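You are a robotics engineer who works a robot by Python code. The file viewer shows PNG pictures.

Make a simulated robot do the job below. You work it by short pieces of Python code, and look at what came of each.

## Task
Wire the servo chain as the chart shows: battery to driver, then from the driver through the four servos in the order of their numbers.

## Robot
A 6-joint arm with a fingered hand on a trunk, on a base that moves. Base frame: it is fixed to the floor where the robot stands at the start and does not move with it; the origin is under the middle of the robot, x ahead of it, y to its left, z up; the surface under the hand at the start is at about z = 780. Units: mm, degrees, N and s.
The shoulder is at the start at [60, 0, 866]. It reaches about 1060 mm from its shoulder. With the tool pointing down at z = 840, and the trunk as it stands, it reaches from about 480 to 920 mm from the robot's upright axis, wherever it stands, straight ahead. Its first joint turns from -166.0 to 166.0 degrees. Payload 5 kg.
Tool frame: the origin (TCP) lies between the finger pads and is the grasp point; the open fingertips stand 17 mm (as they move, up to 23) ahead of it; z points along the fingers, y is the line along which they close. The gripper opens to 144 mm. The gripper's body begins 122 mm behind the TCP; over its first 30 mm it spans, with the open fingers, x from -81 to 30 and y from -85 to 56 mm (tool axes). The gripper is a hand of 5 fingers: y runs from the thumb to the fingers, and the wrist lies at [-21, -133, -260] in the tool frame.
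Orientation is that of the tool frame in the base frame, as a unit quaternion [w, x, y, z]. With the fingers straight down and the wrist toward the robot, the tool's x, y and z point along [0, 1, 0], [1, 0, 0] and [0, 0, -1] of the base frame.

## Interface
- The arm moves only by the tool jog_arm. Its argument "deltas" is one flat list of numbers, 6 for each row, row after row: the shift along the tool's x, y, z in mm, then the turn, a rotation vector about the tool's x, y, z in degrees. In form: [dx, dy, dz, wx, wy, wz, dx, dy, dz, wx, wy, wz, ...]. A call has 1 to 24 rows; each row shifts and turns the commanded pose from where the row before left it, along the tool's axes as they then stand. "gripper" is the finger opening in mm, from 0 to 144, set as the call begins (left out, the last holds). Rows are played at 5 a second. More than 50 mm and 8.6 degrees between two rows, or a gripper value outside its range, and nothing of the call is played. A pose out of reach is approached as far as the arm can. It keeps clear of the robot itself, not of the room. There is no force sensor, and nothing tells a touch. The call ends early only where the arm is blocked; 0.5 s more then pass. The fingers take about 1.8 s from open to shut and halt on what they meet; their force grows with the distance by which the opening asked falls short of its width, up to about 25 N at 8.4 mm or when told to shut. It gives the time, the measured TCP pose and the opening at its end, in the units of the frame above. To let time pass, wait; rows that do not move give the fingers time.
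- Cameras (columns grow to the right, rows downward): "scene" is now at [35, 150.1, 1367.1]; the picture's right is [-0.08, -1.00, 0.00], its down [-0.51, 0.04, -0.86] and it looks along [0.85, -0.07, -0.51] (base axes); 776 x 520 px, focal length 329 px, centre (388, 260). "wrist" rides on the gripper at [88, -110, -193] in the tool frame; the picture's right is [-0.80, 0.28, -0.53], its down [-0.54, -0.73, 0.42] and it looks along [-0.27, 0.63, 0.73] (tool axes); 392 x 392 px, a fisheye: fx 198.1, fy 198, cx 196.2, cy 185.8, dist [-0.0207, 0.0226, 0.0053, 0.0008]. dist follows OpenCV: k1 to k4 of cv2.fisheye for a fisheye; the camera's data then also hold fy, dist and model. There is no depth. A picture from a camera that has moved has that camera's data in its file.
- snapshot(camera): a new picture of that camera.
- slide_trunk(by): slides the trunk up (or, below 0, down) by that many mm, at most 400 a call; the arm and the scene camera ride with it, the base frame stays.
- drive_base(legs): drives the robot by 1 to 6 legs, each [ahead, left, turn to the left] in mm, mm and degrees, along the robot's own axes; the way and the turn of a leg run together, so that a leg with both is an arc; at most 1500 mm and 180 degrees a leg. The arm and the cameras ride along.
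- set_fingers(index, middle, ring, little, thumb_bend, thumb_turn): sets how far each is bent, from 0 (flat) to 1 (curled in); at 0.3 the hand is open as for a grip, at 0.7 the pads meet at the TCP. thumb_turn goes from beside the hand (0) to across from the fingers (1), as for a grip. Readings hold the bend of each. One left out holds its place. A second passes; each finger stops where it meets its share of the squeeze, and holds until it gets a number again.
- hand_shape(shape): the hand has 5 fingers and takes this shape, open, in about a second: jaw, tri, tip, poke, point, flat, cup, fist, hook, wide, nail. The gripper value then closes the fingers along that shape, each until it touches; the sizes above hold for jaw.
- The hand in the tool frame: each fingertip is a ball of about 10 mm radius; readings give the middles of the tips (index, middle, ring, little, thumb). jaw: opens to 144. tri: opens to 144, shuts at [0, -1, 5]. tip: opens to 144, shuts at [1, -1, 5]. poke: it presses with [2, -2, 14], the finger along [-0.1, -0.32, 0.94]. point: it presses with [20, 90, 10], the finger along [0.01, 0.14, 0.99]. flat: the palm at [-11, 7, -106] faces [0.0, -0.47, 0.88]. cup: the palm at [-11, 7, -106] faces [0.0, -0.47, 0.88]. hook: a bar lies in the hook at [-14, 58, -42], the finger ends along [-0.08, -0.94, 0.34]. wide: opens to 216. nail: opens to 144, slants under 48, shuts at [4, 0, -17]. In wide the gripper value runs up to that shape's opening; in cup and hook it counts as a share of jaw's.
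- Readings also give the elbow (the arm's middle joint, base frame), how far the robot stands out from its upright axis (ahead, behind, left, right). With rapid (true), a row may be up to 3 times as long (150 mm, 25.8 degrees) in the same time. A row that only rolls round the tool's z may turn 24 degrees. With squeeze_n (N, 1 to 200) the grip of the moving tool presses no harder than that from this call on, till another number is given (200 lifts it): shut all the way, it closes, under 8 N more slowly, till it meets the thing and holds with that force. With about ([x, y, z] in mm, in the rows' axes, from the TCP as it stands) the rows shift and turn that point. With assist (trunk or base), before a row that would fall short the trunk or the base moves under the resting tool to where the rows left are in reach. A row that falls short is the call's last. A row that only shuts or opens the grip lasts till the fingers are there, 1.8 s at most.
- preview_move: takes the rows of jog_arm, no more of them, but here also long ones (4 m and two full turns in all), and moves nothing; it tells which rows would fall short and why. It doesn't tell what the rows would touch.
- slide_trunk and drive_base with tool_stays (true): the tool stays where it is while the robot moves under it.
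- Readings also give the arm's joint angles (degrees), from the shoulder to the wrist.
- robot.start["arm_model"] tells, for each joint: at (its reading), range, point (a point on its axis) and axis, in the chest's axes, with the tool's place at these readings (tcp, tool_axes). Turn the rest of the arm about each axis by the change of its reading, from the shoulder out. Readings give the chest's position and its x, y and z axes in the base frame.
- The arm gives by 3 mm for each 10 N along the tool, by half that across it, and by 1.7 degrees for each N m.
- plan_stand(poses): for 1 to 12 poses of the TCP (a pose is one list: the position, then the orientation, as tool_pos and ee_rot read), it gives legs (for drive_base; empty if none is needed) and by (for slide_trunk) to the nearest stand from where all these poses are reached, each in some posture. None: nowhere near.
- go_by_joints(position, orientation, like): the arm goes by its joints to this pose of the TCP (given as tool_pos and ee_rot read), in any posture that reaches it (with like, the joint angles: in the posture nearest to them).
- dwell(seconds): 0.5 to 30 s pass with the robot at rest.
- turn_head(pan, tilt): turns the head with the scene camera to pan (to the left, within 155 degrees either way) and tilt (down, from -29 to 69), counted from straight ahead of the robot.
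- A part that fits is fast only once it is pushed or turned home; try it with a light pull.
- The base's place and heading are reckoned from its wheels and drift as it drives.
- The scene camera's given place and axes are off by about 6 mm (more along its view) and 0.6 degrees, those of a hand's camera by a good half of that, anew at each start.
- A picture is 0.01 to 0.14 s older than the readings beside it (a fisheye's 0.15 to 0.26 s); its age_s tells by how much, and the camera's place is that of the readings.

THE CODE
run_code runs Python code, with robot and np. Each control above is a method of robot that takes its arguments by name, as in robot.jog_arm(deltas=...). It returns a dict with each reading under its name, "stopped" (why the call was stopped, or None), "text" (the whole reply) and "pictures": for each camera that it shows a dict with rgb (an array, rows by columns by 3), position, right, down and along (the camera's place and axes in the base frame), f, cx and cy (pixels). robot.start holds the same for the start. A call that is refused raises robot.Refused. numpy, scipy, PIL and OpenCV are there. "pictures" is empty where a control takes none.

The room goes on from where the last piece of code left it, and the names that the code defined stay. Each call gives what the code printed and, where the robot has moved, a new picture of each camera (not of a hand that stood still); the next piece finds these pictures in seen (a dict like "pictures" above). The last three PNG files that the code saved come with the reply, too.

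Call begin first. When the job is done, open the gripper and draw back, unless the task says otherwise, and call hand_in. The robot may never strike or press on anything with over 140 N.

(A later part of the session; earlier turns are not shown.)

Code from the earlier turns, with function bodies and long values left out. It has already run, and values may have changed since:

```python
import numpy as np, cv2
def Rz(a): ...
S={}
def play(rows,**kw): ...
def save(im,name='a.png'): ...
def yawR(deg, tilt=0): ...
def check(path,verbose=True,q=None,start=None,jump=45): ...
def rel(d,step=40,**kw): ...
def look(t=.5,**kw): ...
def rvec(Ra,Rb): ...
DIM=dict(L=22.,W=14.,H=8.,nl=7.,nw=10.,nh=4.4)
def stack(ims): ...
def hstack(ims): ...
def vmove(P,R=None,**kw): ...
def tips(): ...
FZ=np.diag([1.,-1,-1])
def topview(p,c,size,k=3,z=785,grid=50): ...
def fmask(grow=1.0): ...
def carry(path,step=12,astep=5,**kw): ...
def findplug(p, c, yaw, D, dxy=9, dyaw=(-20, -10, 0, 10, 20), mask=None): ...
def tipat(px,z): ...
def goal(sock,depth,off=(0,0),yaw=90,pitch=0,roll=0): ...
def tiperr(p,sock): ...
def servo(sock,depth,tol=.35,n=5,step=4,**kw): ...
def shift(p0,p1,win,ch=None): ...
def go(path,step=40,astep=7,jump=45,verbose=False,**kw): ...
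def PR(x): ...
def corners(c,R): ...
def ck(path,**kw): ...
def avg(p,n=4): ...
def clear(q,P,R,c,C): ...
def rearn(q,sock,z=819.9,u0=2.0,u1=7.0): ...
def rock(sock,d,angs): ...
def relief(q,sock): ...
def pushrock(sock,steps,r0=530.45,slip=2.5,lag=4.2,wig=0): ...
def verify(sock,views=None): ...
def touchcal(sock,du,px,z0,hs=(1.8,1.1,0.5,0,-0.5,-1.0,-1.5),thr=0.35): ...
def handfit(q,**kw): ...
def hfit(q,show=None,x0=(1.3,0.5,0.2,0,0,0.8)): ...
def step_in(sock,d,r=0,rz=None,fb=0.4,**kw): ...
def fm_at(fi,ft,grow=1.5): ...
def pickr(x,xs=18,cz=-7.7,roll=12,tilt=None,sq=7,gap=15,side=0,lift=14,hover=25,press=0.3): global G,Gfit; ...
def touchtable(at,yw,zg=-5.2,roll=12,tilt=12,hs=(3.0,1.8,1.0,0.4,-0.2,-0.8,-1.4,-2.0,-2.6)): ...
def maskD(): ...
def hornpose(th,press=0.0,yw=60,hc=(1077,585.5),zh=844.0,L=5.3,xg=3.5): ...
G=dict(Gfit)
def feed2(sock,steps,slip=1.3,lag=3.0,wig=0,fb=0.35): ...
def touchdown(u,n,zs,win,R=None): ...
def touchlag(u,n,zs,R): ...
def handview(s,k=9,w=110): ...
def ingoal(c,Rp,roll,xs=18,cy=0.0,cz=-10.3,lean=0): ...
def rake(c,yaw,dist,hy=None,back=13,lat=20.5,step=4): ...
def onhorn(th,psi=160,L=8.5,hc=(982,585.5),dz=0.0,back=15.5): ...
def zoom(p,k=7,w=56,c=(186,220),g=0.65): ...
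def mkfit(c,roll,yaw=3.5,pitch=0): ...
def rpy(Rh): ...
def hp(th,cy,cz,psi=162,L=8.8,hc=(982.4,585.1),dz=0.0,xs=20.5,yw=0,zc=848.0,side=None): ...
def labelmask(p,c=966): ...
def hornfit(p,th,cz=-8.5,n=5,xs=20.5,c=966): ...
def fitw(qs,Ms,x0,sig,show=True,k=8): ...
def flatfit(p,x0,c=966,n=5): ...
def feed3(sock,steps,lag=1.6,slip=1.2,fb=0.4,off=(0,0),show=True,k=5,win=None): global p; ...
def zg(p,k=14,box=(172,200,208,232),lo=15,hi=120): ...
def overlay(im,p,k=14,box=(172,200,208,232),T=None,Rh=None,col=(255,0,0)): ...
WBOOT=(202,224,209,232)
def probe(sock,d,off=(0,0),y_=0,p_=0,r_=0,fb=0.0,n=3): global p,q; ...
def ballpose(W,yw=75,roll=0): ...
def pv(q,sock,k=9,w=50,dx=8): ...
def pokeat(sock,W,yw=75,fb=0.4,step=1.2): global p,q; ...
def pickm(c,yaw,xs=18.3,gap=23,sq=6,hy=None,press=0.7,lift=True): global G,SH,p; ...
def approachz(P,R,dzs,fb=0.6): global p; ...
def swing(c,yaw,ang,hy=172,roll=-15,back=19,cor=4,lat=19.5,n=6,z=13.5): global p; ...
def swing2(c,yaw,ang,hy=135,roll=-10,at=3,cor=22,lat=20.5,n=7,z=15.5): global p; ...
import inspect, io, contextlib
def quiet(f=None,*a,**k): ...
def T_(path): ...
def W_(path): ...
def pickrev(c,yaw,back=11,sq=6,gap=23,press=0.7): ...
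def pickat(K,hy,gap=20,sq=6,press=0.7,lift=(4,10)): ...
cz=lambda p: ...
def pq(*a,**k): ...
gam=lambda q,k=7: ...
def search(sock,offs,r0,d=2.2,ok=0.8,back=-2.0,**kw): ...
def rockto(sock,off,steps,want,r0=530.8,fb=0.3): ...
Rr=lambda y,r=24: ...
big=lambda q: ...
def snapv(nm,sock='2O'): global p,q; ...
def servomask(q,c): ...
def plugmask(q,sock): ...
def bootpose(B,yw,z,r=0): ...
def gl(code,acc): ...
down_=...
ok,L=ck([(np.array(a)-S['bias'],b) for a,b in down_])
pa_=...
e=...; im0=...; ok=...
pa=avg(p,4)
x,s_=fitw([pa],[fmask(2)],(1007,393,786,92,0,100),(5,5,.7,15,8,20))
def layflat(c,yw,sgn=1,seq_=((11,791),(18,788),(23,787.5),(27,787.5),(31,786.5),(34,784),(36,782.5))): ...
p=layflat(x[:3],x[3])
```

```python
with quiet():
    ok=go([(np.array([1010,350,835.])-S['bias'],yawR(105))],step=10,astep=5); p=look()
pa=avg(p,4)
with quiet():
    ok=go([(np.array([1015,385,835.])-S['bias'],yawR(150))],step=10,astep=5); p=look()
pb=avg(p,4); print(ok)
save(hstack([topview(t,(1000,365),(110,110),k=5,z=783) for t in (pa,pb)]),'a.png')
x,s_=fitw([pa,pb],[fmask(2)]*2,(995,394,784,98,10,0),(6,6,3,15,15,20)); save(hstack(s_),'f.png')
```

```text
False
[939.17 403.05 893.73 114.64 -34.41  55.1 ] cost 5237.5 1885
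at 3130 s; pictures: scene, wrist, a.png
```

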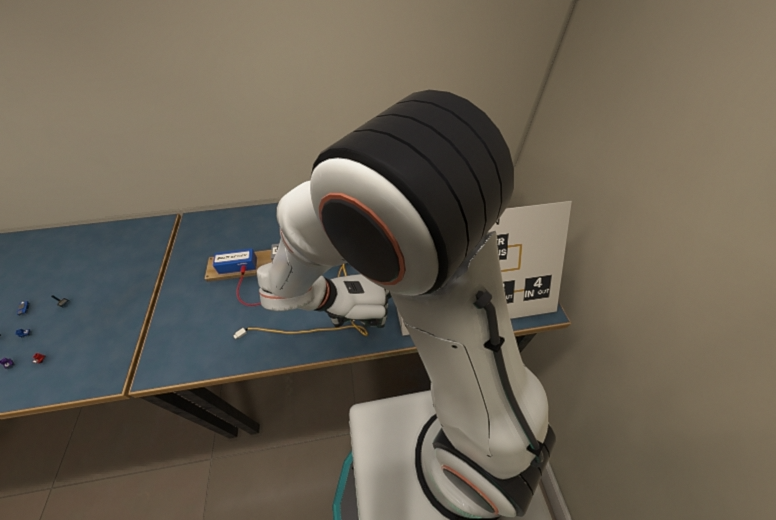

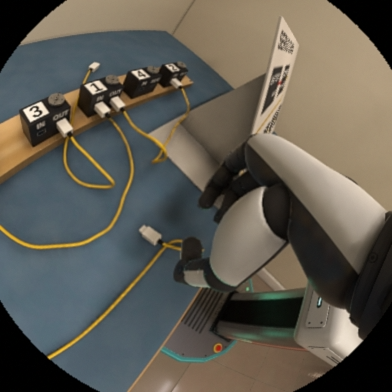

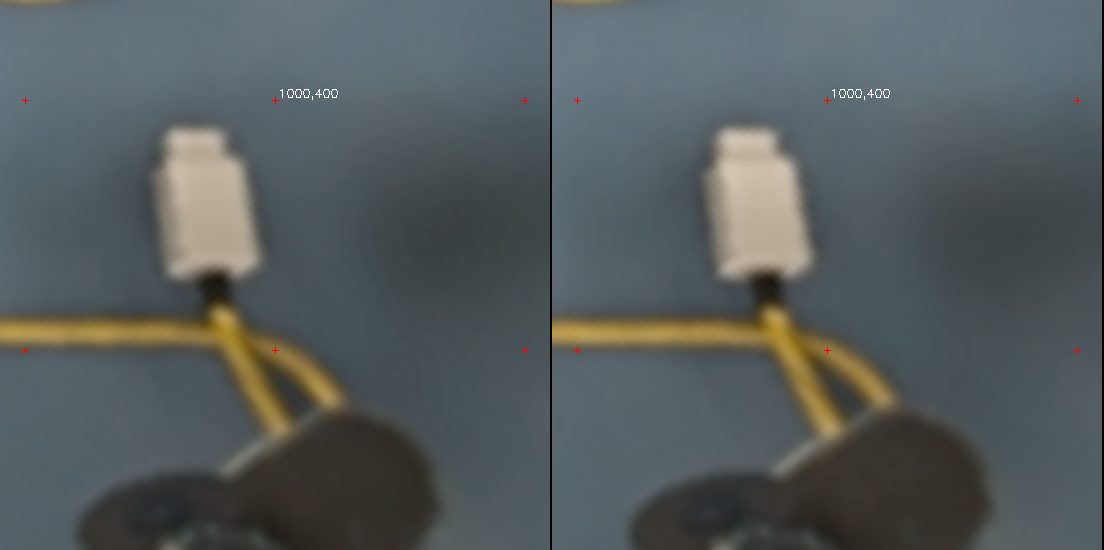

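```python
SH=[]
c_,y_=findplug(pa,np.array([984,388,783.1]),95,DIM)
okc=W_([(np.array([986,371,800.])-S['bias'],yawR(94)),(np.array([986,371,775.])-S['bias'],yawR(94))]); print(okc)
if okc[0]:
    f_=io.StringIO()
    with contextlib.redirect_stdout(f_): ok=pickm(c_,y_,xs=17.5)
    print('\n'.join(l for l in f_.getvalue().split('\n') if not l.startswith('!!')))
    print(ok,S['r']['finger_gap'])
```

```text
coarse [  0.92 984.5  388.    95.  ]
fit [984.57 388.03 783.1   97.14] rms 8.4
(True, 0.0, {})
pre [987.96 370.78 785.35] [0.05 0.24 0.9 ] ([3.3, 22.6, -16.6], [3.3, -23.0, -16.5], 22.2)
nf 7
fit [985.23 386.04 783.1  102.88] rms 6.2
1.5 [0.09 0.87 0.98] lag -0.40 7
0.3 [0.15 0.13 0.27] lag 0.30 6
-0.7 [-0.09 -0.14 -0.4 ] lag 1.50 6
fit [984.93 386.14 783.1  105.79] rms 8.6
before shut [17.83 -1.31 -8.11]
shut [990.04 368.8  774.55] [0.28 0.03 0.57] ([5.2, 14.2, -15.7], [3.3, -17.0, -18.6], 9.5)
fit [985.35 386.58 783.1  116.02] rms 9.0
grip [18.41 -0.91 -8.46] [-0.1 14.1  0.3]
  hand [ 0.56 -0.41  0.17  1.33 13.71 -5.05] tip [24.66 -0.46 -3.97] px [179.98 216.32] [185.83 218.07] rms 6.1 con 101
up [989.49 369.6  789.99] [0.2  0.   0.54] ([5.2, 14.2, -15.7], [3.3, -17.0, -18.6], 9.4)
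  hand [ 0.82 -0.03  0.19  0.22 13.4  -5.63] tip [24.91 -0.59 -4.1 ] px [179.81 216.27] [185.65 218.1 ] rms 5.5 con 81

True 9.4
at 3142 s; pictures: scene, wrist, f.png
```

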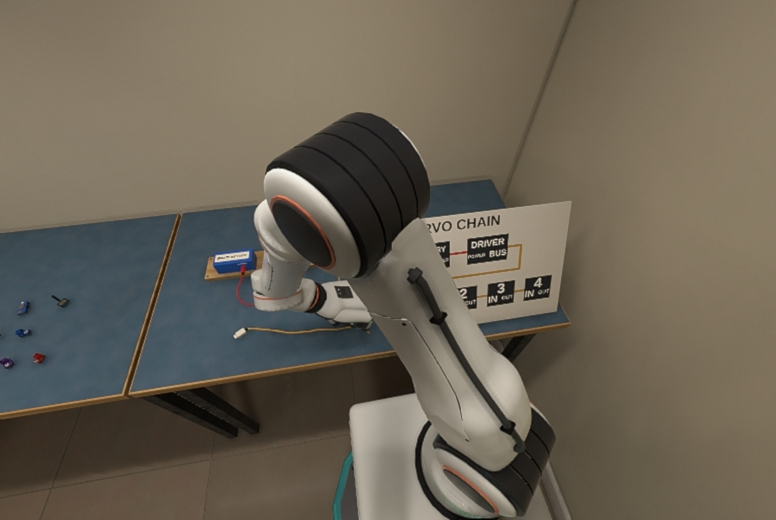

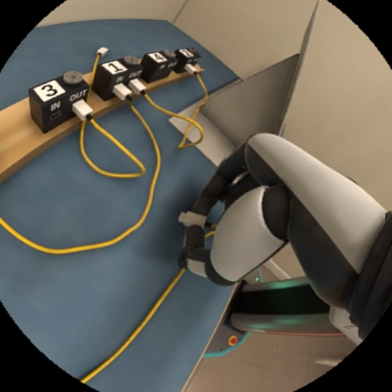

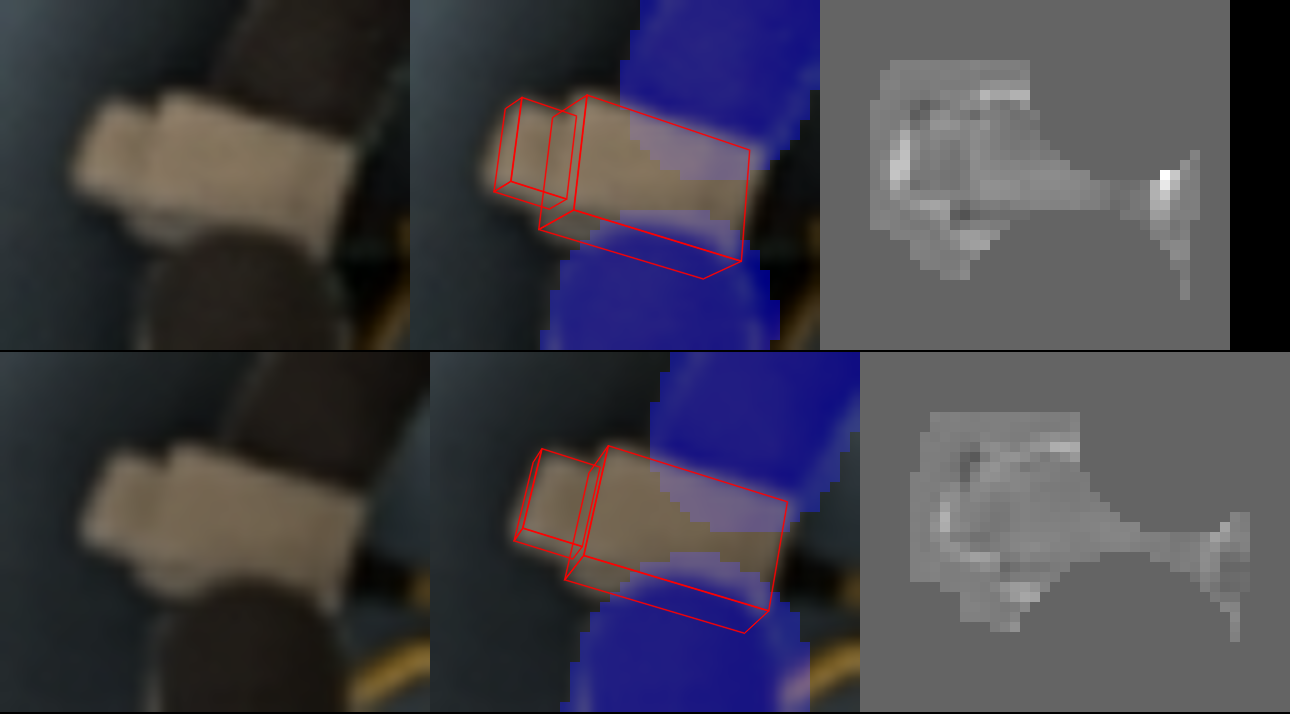

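```python
with quiet(): ok=carry([((985,385,850),yawR(100)),((975,405,920),yawR(110))],step=6,astep=3); p=look()
print(ok,S['r']['finger_gap'])
def scenez(x0,y0,x1,y1,k=5):
    sc=robot.snapshot(camera='scene')['pictures']['scene']['rgb']
    return cv2.resize(sc[y0:y1,x0:x1],None,fx=k,fy=k,interpolation=cv2.INTER_CUBIC)
save(scenez(220,230,420,360),'a.png')
```

```text
True 9.4
at 3148 s; pictures: scene, wrist, a.png
```

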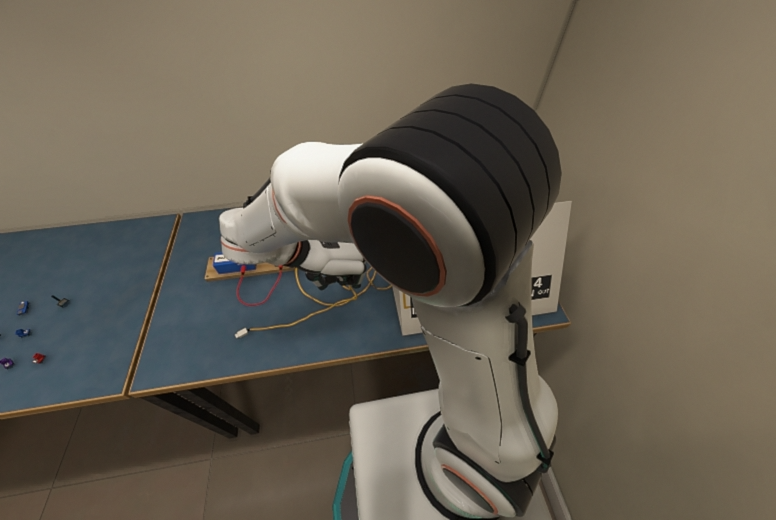

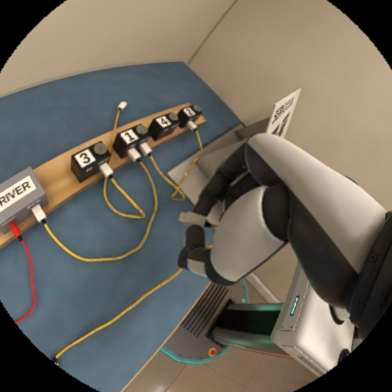

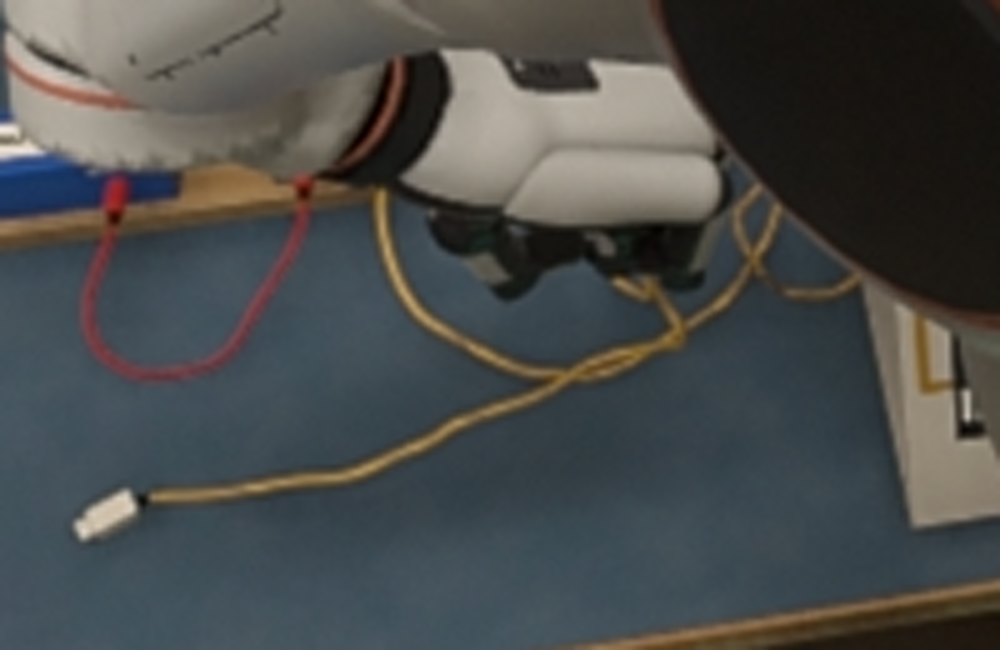

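```python
with quiet(): ok=carry([((980,345,900),yawR(105)),((985,352,850),yawR(105)),((990,375,815),yawR(105)),((993,400,790),yawR(100))],step=6,astep=3); p=look()
print(ok,S['r']['finger_gap'],p['Pv'].round(1))
if ok:
    with quiet():
        S['bias']=p['Pv']-S['cmd'][0]; vmove((993,400,778.5),yawR(100),step=2.5); p=look(); e=p['Pv']-[993,400,778.5]
        play([[0]*6],gripper=26); p=look(); im0=cz(p)
        rel((0,0,15),step=3); vmove((1015,375,835),yawR(105),step=8); p=look()
    print(e.round(1))
    pa=avg(p,4)
    save(hstack([im0,topview(pa,(990,380),(130,130),k=4.5,z=783)]),'a.png')
```

```text
True 9.4 [992.2 400.2 789.7]
[ 0.1 -0.1  0.1]
at 3164 s; pictures: scene, wrist, a.png
```

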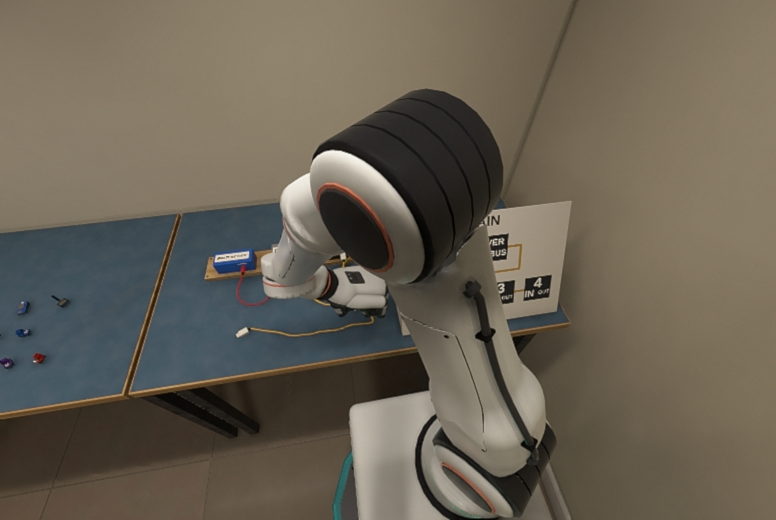

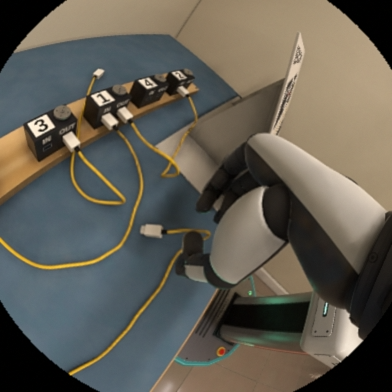

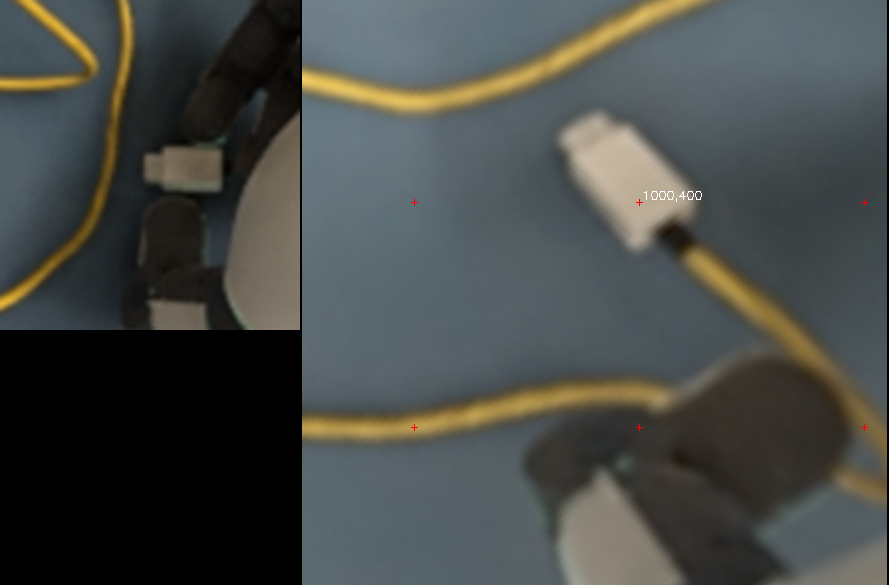

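```python
with quiet():
    ok=go([(np.array([985,395,830.])-S['bias'],yawR(150))],step=10,astep=5); p=look()
pb=avg(p,4); print(ok,pa['nf'],pb['nf'])
x,s_=fitw([pa,pb],[fmask(2)]*2,(990,412,784,127,5,0),(6,6,3,15,15,20)); save(hstack(s_),'f.png')
print(corners(*PR(x))[:,2].round(1))
```

```text
True 7 7
[991.95 411.61 780.9  119.77  37.47  -0.91] cost 442.9 986
[777.8 784.2 777.6 784.  791.2 797.5 791.  797.4 775.1 778.3 775.  778.2]
at 3167 s; pictures: scene, wrist, f.png
```

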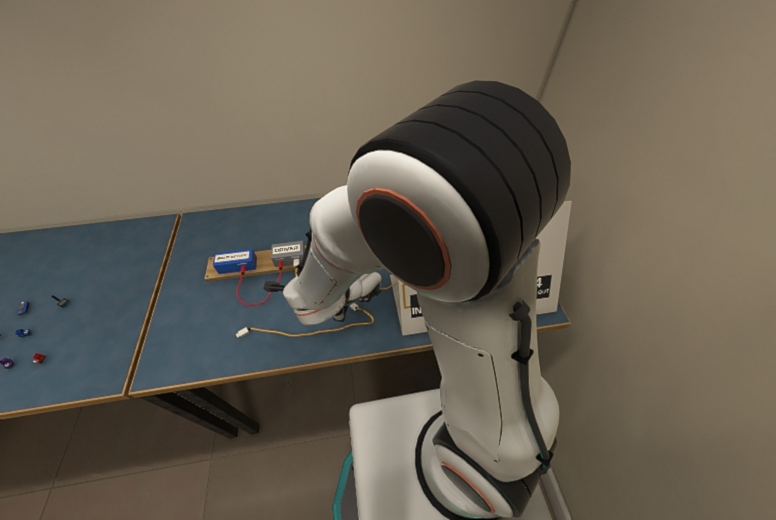

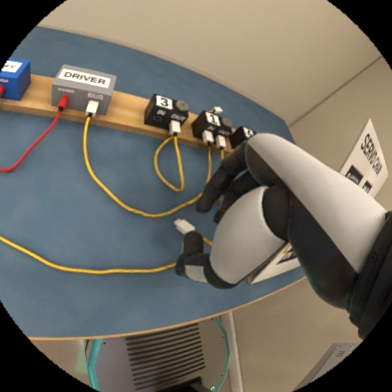

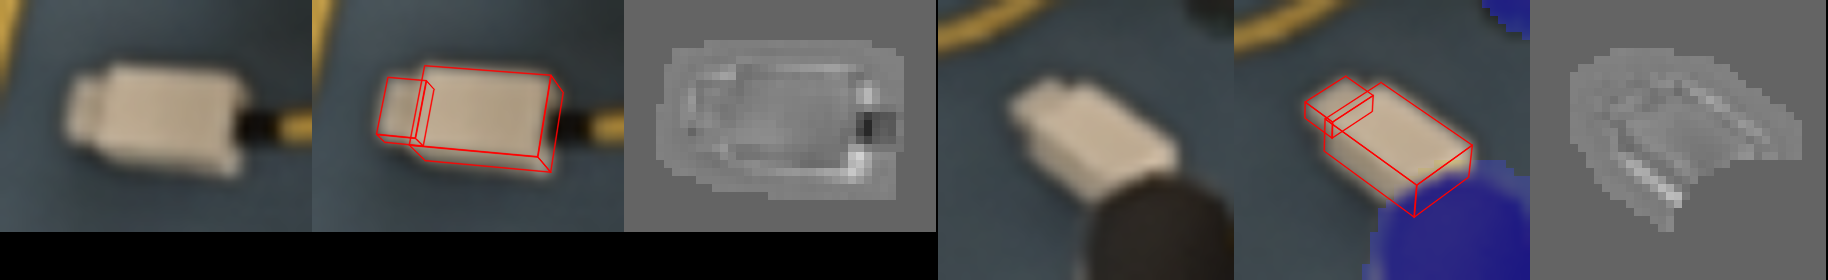

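```python
def presstail(c,yw,back=18,y=28,zs=(800,794,789,786,784,782.5),hy=None):
    a=np.radians(yw); cb=np.array(c[:2])-back*np.array([np.cos(a),np.sin(a)]); R=yawR(hy or yw)
    f=lambda y,z: np.array([cb[0],cb[1],z])+R@np.array([-3.0,-y,0]); ims=[]
    if not check([(f(y,820)-S['bias'],R),(f(y,783)-S['bias'],R)],False): return None
    with quiet():
        vmove(f(y,820),R,step=10,astep=5,gripper=40); p=look(); S['bias']=p['Pv']-S['cmd'][0]
    for z in zs:
        with quiet(): vmove(f(y,z),R,step=3); p=look(0.5)
        e=p['Pv']-f(y,z); ims.append(cz(p)); print(z,e.round(1))
        if e[2]>1.6: break
    robot.dwell(seconds=2)
    with quiet(): vmove(f(y,z+18),R,step=3); vmove(f(5,828)-20*R[:,0],R,step=6); p=look(); ims.append(cz(p))
    save(stack([hstack(ims[:4]),hstack(ims[4:])]) if len(ims)>4 else hstack(ims),'a.png'); return p
p=presstail((990.5,412.5),121,back=17)
pa=avg(p,4)
with quiet():
    ok=go([(np.array([985,395,830.])-S['bias'],yawR(150))],step=10,astep=5); p=look()
pb=avg(p,4); print(ok,pa['nf'],pb['nf'])
x,s_=fitw([pa,pb],[fmask(2)]*2,(990,413,783.5,122,5,0),(6,6,3,15,15,20)); save(hstack(s_),'f.png')
```

```text
800 [0.6 0.1 0.9]
794 [0.3 0.3 0.1]
789 [0.2 0.5 0.4]
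786 [0.3 1.1 0.2]
784 [0.2 1.1 0.6]
782.5 [0.7 1.4 2.3]
True 7 7
[988.96 408.29 779.38 160.76   2.4    1.3 ] cost 273.1 1020
at 3186 s; pictures: scene, wrist, a.png, f.png
```

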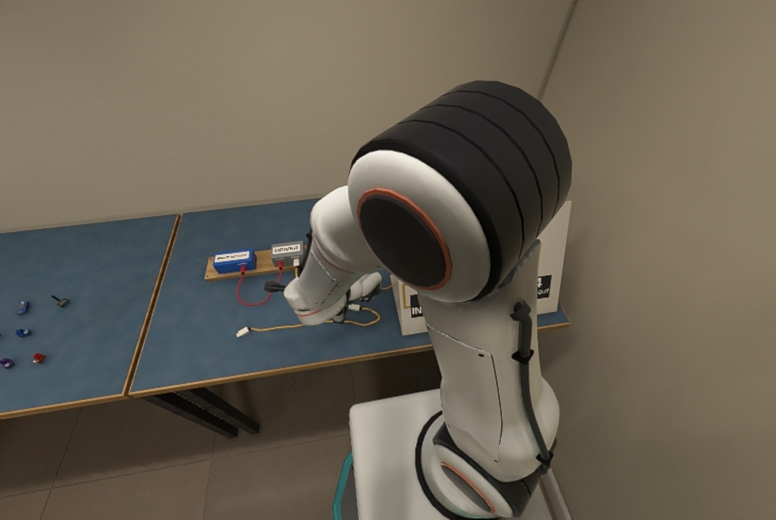

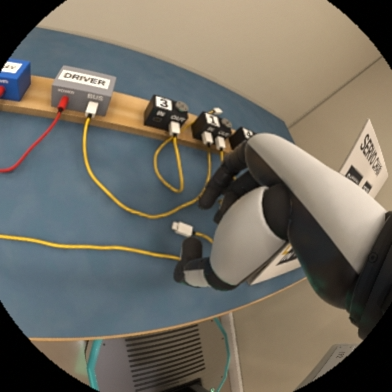

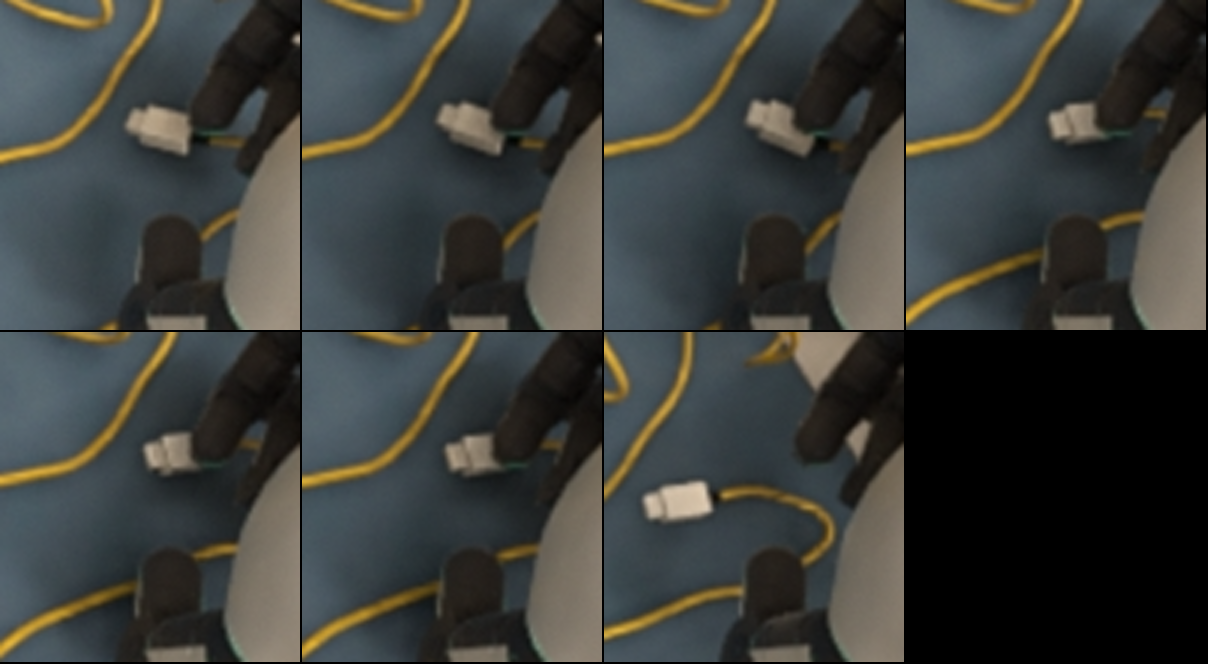

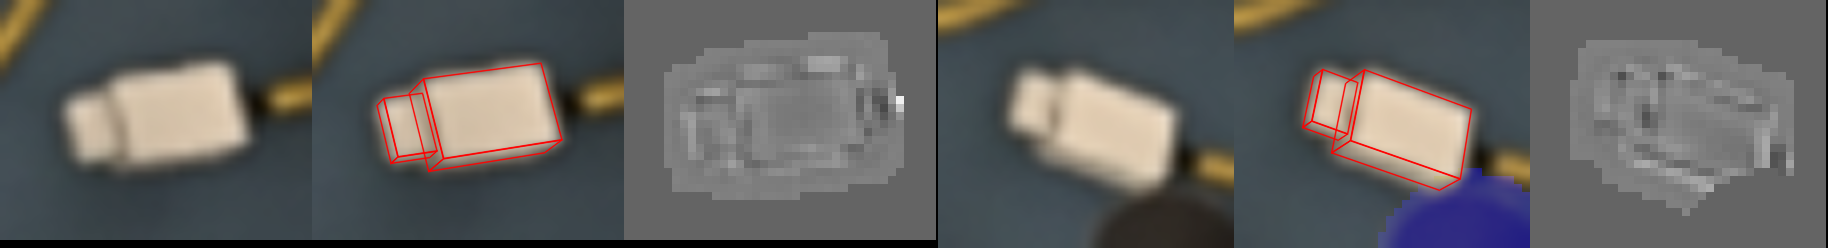

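```python
def nq(f,*a,**k):
    f_=io.StringIO()
    with contextlib.redirect_stdout(f_): r=f(*a,**k)
    print('\n'.join(l for l in f_.getvalue().strip().split('\n') if not l.startswith('!!'))); return r
SH=[]
c_,y_=findplug(pb,np.array([987,408,783.1]),161,DIM)
Pk=c_-17.5*np.array([np.cos(np.radians(y_)),np.sin(np.radians(y_)),0])
okc=W_([(np.r_[Pk[:2],800.]-S['bias'],yawR(y_-1.5)),(np.r_[Pk[:2],775.]-S['bias'],yawR(y_-1.5))]); print(okc)
if okc[0]:
    ok=nq(pickm,c_,y_,xs=17.5)
    print(ok,S['r']['finger_gap'])
```

```text
coarse [  0.93 987.   407.   161.  ]
fit [987.08 407.18 783.1  160.88] rms 5.6
(True, 0.0, {'chart': (21, 'palm')})
pre [1003.99  402.81  785.72] [0.13 0.02 0.53] ([2.2, 22.1, -16.1], [3.6, -23.0, -17.7], 22.9)
nf 6
fit [986.84 407.05 783.1  161.65] rms 4.3
1.5 [0.77 0.44 0.96] lag -1.20 6
0.3 [ 0.96  0.98 -0.35] lag 0.60 6
-0.7 [ 1.02  1.08 -0.  ] lag 1.90 6
fit [986.95 407.32 783.1  161.7 ] rms 5.5
before shut [18.17 -2.14 -7.67]
shut [1004.85  403.44  774.6 ] [0.22 0.39 0.78] ([4.4, 13.9, -15.5], [3.1, -18.0, -17.8], 10.1)
fit [987.35 408.67 783.1  163.17] rms 5.4
grip [18.32 -0.76 -8.36] [-0.1  2.2  0.4]
  hand [ 0.13  0.18  0.05 -0.95  1.28 -0.93] tip [25.34 -0.82 -7.91] px [181.01 215.22] [186.25 218.18] rms 4.8 con 143
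up [1004.02  402.47  788.89] [0.22 0.41 0.81] ([4.4, 13.9, -15.5], [3.1, -18.0, -17.8], 10.0)
  hand [ 0.24  0.21  0.05 -0.28  1.27 -0.83] tip [25.46 -0.94 -7.91] px [180.89 215.26] [186.14 218.21] rms 4.9 con 136
True 10.0
at 3198 s; pictures: scene, wrist, f.png
```

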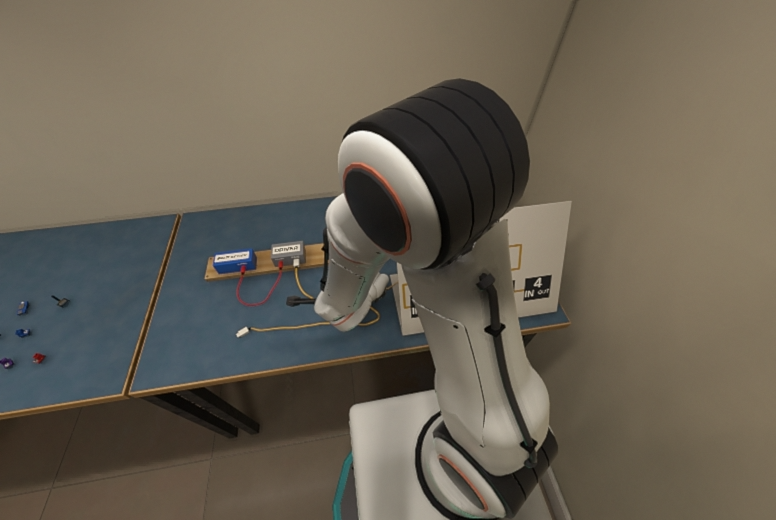

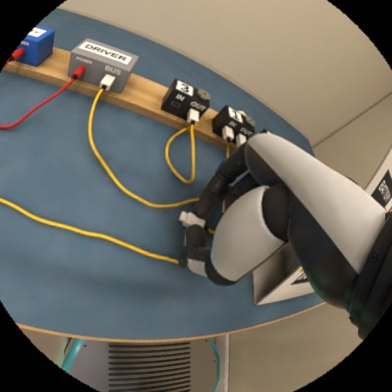

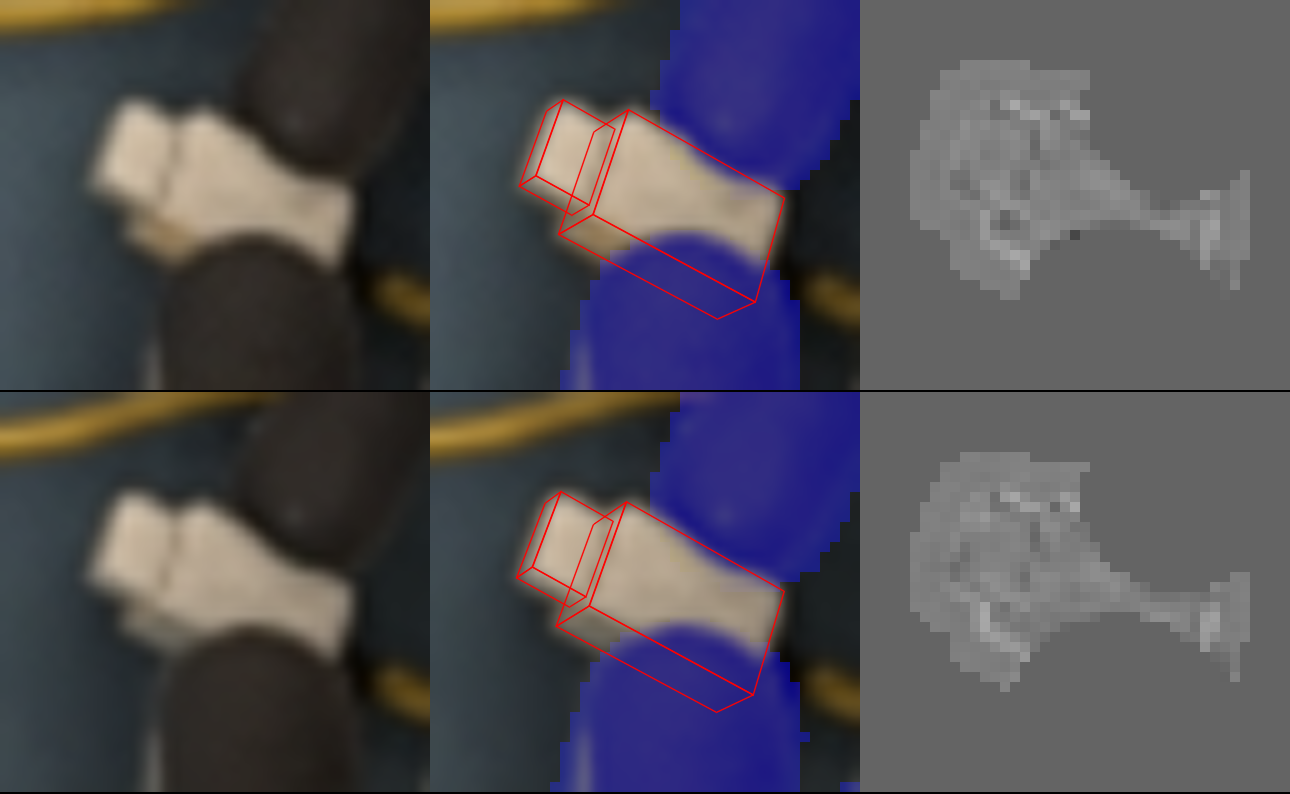

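```python
G['px']=np.array([180.9,215.26]); G['T']=tipat(G['px'],-8.0); G['R']=FZ@Rz(1.3); print(G['T'].round(2))
S['th']=5
P,R=goal('4I',-4)
path=[((995,410,850),yawR(150)),((1000,470,915),yawR(125)),((1055,545,915),yawR(100)),(P+[0,14,70],R)]
with quiet(): ok=carry(path,step=10,astep=3); p=look()
print(ok,S['r']['finger_gap'],(p['Pv']-P).round(1),p['nf'])
if ok:
    S['bias']=p['Pv']-S['cmd'][0]; seq=[]
    for dz in (45,28,14,6):
        with quiet(): vmove(P+[0,0,dz],R,step=4,astep=2); p=look()
        e=p['Pv']-P-[0,0,dz]; print(dz,e.round(2),rvec(p['Rv'],R).round(2),p['nf'],S['r']['finger_gap'])
        if dz==45: q45=avg(p,4)
        S['bias']=S['bias']+0.7*np.clip(e,-2,2)
    off=(0.0,-0.8)
    with quiet(): p=servo('4I',-3.5,tol=.35,off=off)
    print(tiperr(p,'4I').round(2)); ref=avg(p,4)
    save(hstack([big(q45),big(ref),pv(ref,'4I',dx=0,w=40)]),'a.png'); print(relief(ref,'4I')-tiperr(ref,'4I')[1])
```

```text
[25.47 -0.98 -8.  ]
True 9.6 [-1.6 16.6 68.7] 4
45 [ 0.84 -0.68 -0.24] [0.39 0.16 0.56] 4 9.6
28 [ 0.74 -0.05 -0.63] [0.34 0.2  0.56] 4 9.6
14 [-0.33  0.09 -0.39] [0.37 0.15 0.57] 4 9.6
6 [0.22 0.42 0.51] [0.37 0.17 0.56] 3 9.6
[-0.07 -3.81 -0.97]
530.5010529254041
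at 3218 s; pictures: scene, wrist, a.png
```

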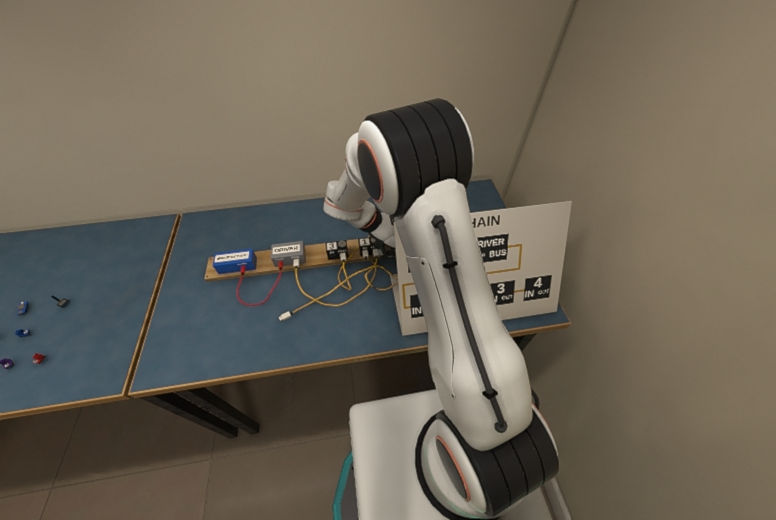

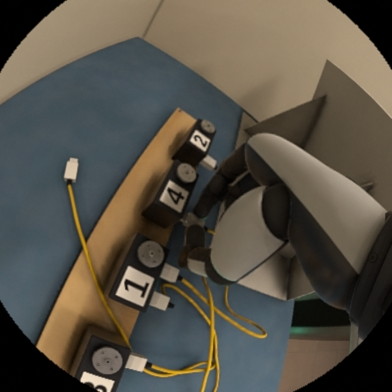

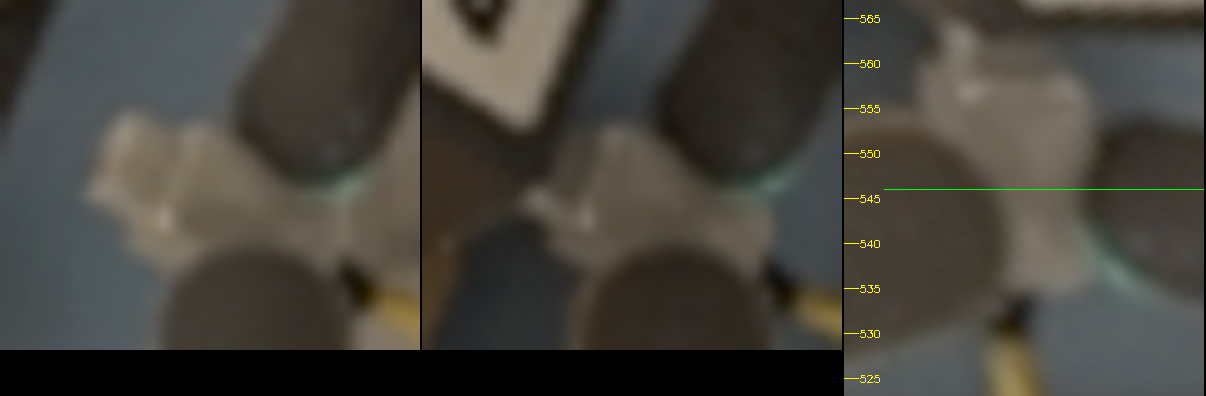

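```python
P,R=goal('4I',-3.8,off=off)
with quiet():
    vmove(P+[25,0,0],R,step=4); vmove(P,R,step=4); p=servo('4I',-3.5,tol=.35,off=off)
ref=avg(p,4); r0=relief(ref,'4I')-tiperr(ref,'4I')[1]; print(tiperr(p,'4I').round(2),r0)
S['off']=off
off=search('4I',[(0.0,-0.8),(-0.6,-0.9),(0.2,0.0),(0.5,-1.5)],r0+0.3,ok=0.6)
save(hstack([pv(ref,'4I',dx=0,w=40),pv(avg(seq[-1],4),'4I',dx=0,w=40)]),'a.png')
```

```text
[ 0.2  -3.47 -1.4 ] 530.6560205617351
(0.0, -0.8) pre [ 1.09 -1.76 -0.98] r0 530.08 mid [ 0.63 -0.12 -1.8 ] tip [ 0.7   1.47 -0.76] real 0.23 boot [0.74 0.12] 9.5
(-0.6, -0.9) pre [-0.09 -1.31 -1.31] r0 530.25 mid [-1.03  0.11 -1.12] tip [-1.07  0.99 -0.71] real -0.02 boot [0.25 0.22] 9.0
(0.2, 0.0) pre [-0.1  -0.96  0.5 ] r0 529.65 mid [ 0.55  0.58 -0.34] tip [ 0.58  1.6  -0.12] real -0.02 boot [0.22 0.46] 8.7
(0.5, -1.5) pre [ 0.61 -0.97 -1.6 ] r0 530.78 mid [ 0.72  0.77 -1.89] tip [ 0.81  1.72 -1.57] real 1.23 boot [0.02 0.56] 8.8
at 3250 s; pictures: scene, wrist, a.png
```

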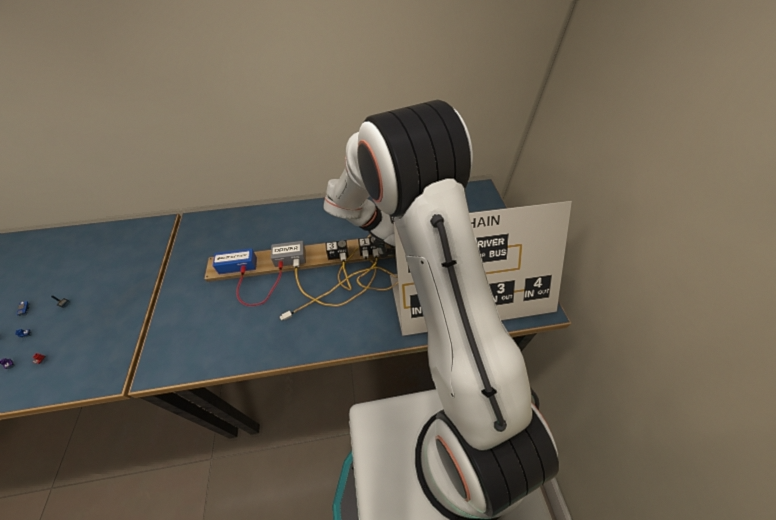

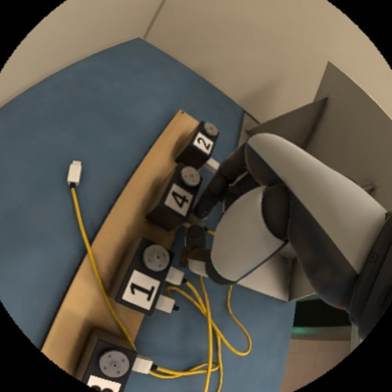

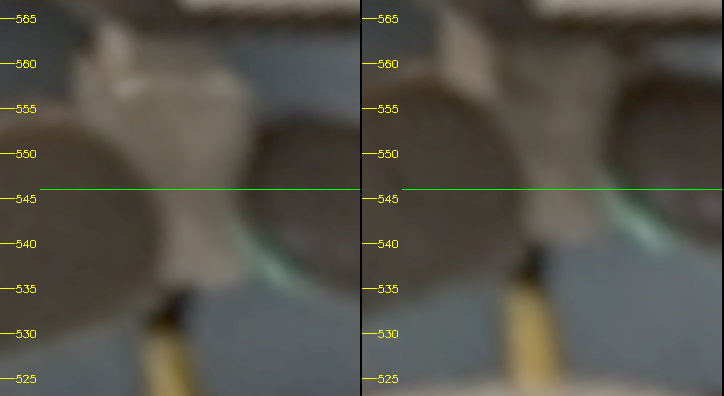

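```python
off=(0.2,-1.5)
play([[0]*6],gripper=0,squeeze_n=11)
dep,q=rockto('4I',off,((2.8,1.5),(3.3,-1.5),(3.9,1),(4.4,-1.5),(4.9,0.5),(5.2,-1.5)),3.0)
save(hstack([pv(ref,'4I',dx=0,w=40),pv(q,'4I',dx=0,w=40)]),'a.png')
```

```text
(2.8, (0.2, -1.5), 0, 0, 1.5) tip [ 1.19  2.2  -2.01] rot [ 0.4 -0.1  0.4] th [ 0.84 -0.09] ix [0.57 0.83] boot [0.63 0.26] gap 7.8
  real 0.89
(3.3, (0.2, -1.5), 0, 0, -1.5) tip [ 0.42  2.37 -0.71] rot [0.5 0.4 0.6] th [ 0.13 -0.06] ix [0.31 0.79] boot [0.4  0.34] gap 7.6
  real 0.51
(3.9, (0.2, -1.5), 0, 0, 1) tip [-0.11  2.86 -1.17] rot [0.4 0.4 0.7] th [ 0.11 -0.14] ix [0.28 0.2 ] boot [0.17 0.47] gap 7.2
  real 1.64
(4.4, (0.2, -1.5), 0, 0, -1.5) tip [ 0.07  3.36 -1.13] rot [0.3 0.1 0.4] th [-0.01 -0.09] ix [0.31 0.34] boot [0.27 0.43] gap 7.2
  real 2.76
(4.9, (0.2, -1.5), 0, 0, 0.5) tip [ 0.12  3.48 -0.95] rot [0.2 0.  0.5] th [-0.13  0.06] ix [0.05 0.24] boot [0.3  0.49] gap 7.2
  real 3.14
at 3257 s; pictures: scene, wrist, a.png
```

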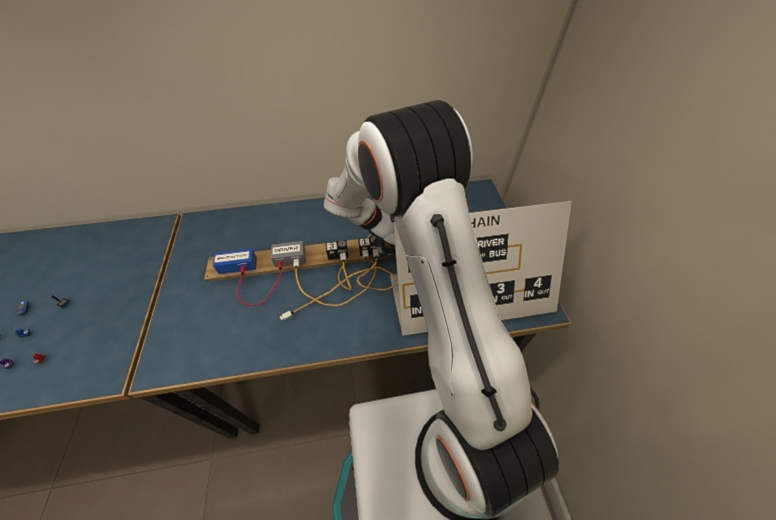

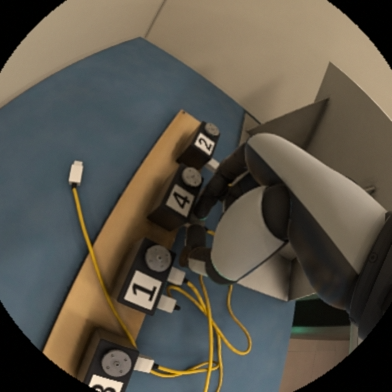

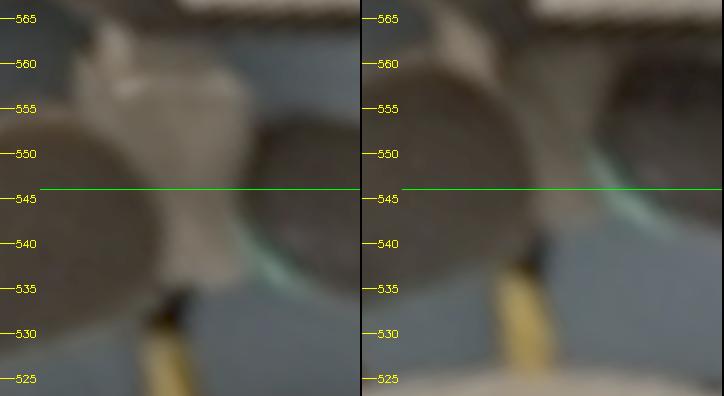

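```python
e=pq('4I',3.7,off=off); q0=avg(seq[-1],5)
ims=[pv(q0,'4I',dx=0,w=40)]
play([[0]*6],gripper=0,squeeze_n=5); play([[0]*6],gripper=13,squeeze_n=5)
p=look(); q1=avg(p,5); ims.append(pv(q1,'4I',dx=0,w=40)); s1=shift(q0,q1,WBOOT); print(tips(),tiperr(p,'4I').round(2),s1.round(2),relief(q1,'4I')-530.8)
if np.abs(s1).max()<2:
    play([[0]*6],gripper=18,squeeze_n=5)
    p=look(); q2=avg(p,5); ims.append(pv(q2,'4I',dx=0,w=40)); print(tips(),tiperr(p,'4I').round(2),shift(q0,q2,WBOOT).round(2),relief(q2,'4I')-530.8)
save(hstack(ims),'a.png')
```

```text
(3.7, (0.2, -1.5), 0, 0, 0) tip [ 0.08  3.23 -1.5 ] rot [0.2 0.1 0.6] th [-0.81  0.11] ix [0.69 0.97] boot [-0.58  1.33] gap 7.3
([4.1, 15.8, -14.9], [2.8, -19.5, -17.4], 11.1) [ 0.74  3.85 -2.2 ] [0.29 0.08] 3.8875000000000455
([4.4, 20.3, -14.9], [2.2, -20.8, -18.2], 18.6) [ 0.76  3.79 -2.24] [0.27 0.12] 3.7625000000000455
at 3261 s; pictures: scene, wrist, a.png
```

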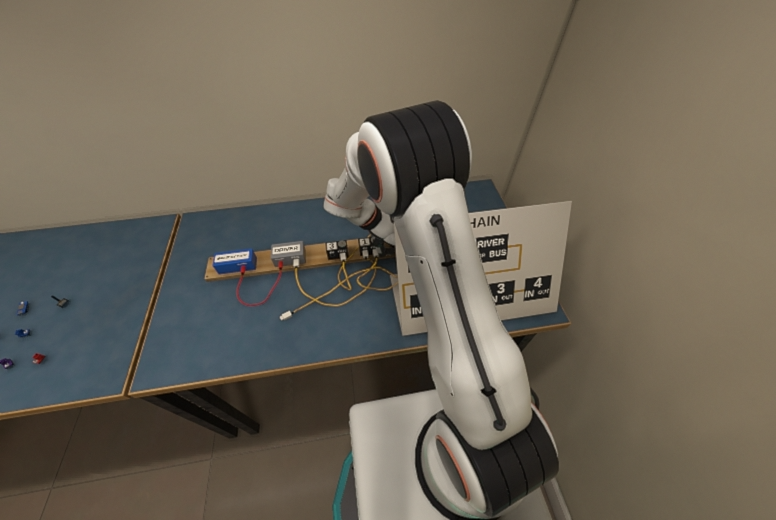

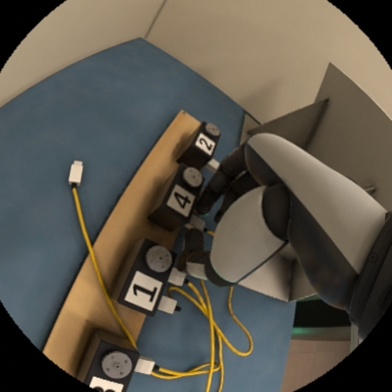

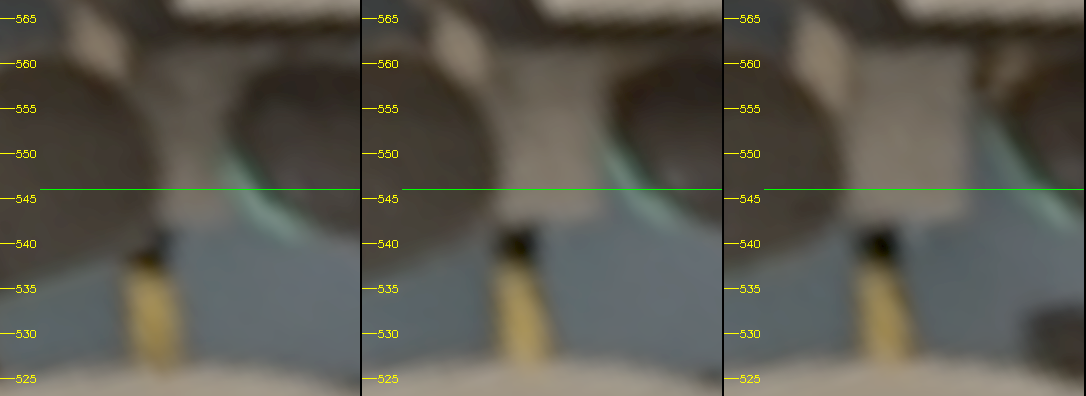

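```python
cS=np.array([1141.0,564.9,815.3])
ims=[]
for th,cz_,xs in ((5,-9.8,18.8),(10,-10.4,19.3),(15,-10.9,19.6),(20,-11.3,19.8),(24,-11.5,19.8),(24,-11.5,19.8)):
    P,R=ingoal(cS,Rz(90),th,xs=xs,cy=-0.5,cz=cz_)
    with quiet(): vmove(P,R,step=1.5,astep=1.7); p=look()
    e=p['Pv']-P; q=avg(p,3)
    print(th,e.round(2),rvec(p['Rv'],R).round(2),p['nf'],tips(),'in hand',(p['Rv'].T@(cS-p['Pv'])).round(2))
    ims.append(pv(q,'4I',dx=0,w=40,k=7))
    if np.abs(e).max()>2.2: break
    S['bias']=S['bias']+0.6*np.clip(e,-1,1)
save(stack([hstack(ims[:3]),hstack(ims[3:])]) if len(ims)>3 else hstack(ims),'a.png')
```

```text
5 [ 0.77  0.58 -0.8 ] [0.33 0.1  0.89] 4 ([4.4, 20.3, -14.9], [2.2, -20.8, -18.2], 18.6) in hand [ 18.28  -1.06 -10.45]
10 [ 0.53 -0.52 -1.19] [0.33 0.06 0.46] 4 ([4.4, 20.3, -14.9], [2.2, -20.8, -18.2], 18.6) in hand [ 19.88  -1.07 -11.39]
15 [ 0.45 -0.43 -0.47] [ 0.26 -0.03  0.59] 4 ([4.4, 20.3, -14.9], [2.2, -20.8, -18.2], 18.6) in hand [ 20.06  -0.82 -11.2 ]
20 [0.9  0.41 0.05] [0.37 0.17 0.57] 4 ([4.4, 20.3, -14.9], [2.2, -20.8, -18.2], 18.6) in hand [ 19.43  -1.13 -10.89]
24 [-0.65 -0.64  0.55] [0.38 0.14 0.53] 4 ([4.4, 20.3, -14.9], [2.2, -20.8, -18.2], 18.6) in hand [ 20.46   0.52 -11.22]
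24 [ 0.41 -0.23 -0.29] [0.49 0.12 0.53] 4 ([4.4, 20.3, -14.9], [2.2, -20.8, -18.2], 18.6) in hand [ 20.09  -0.77 -11.51]
at 3270 s; pictures: scene, wrist, a.png
```

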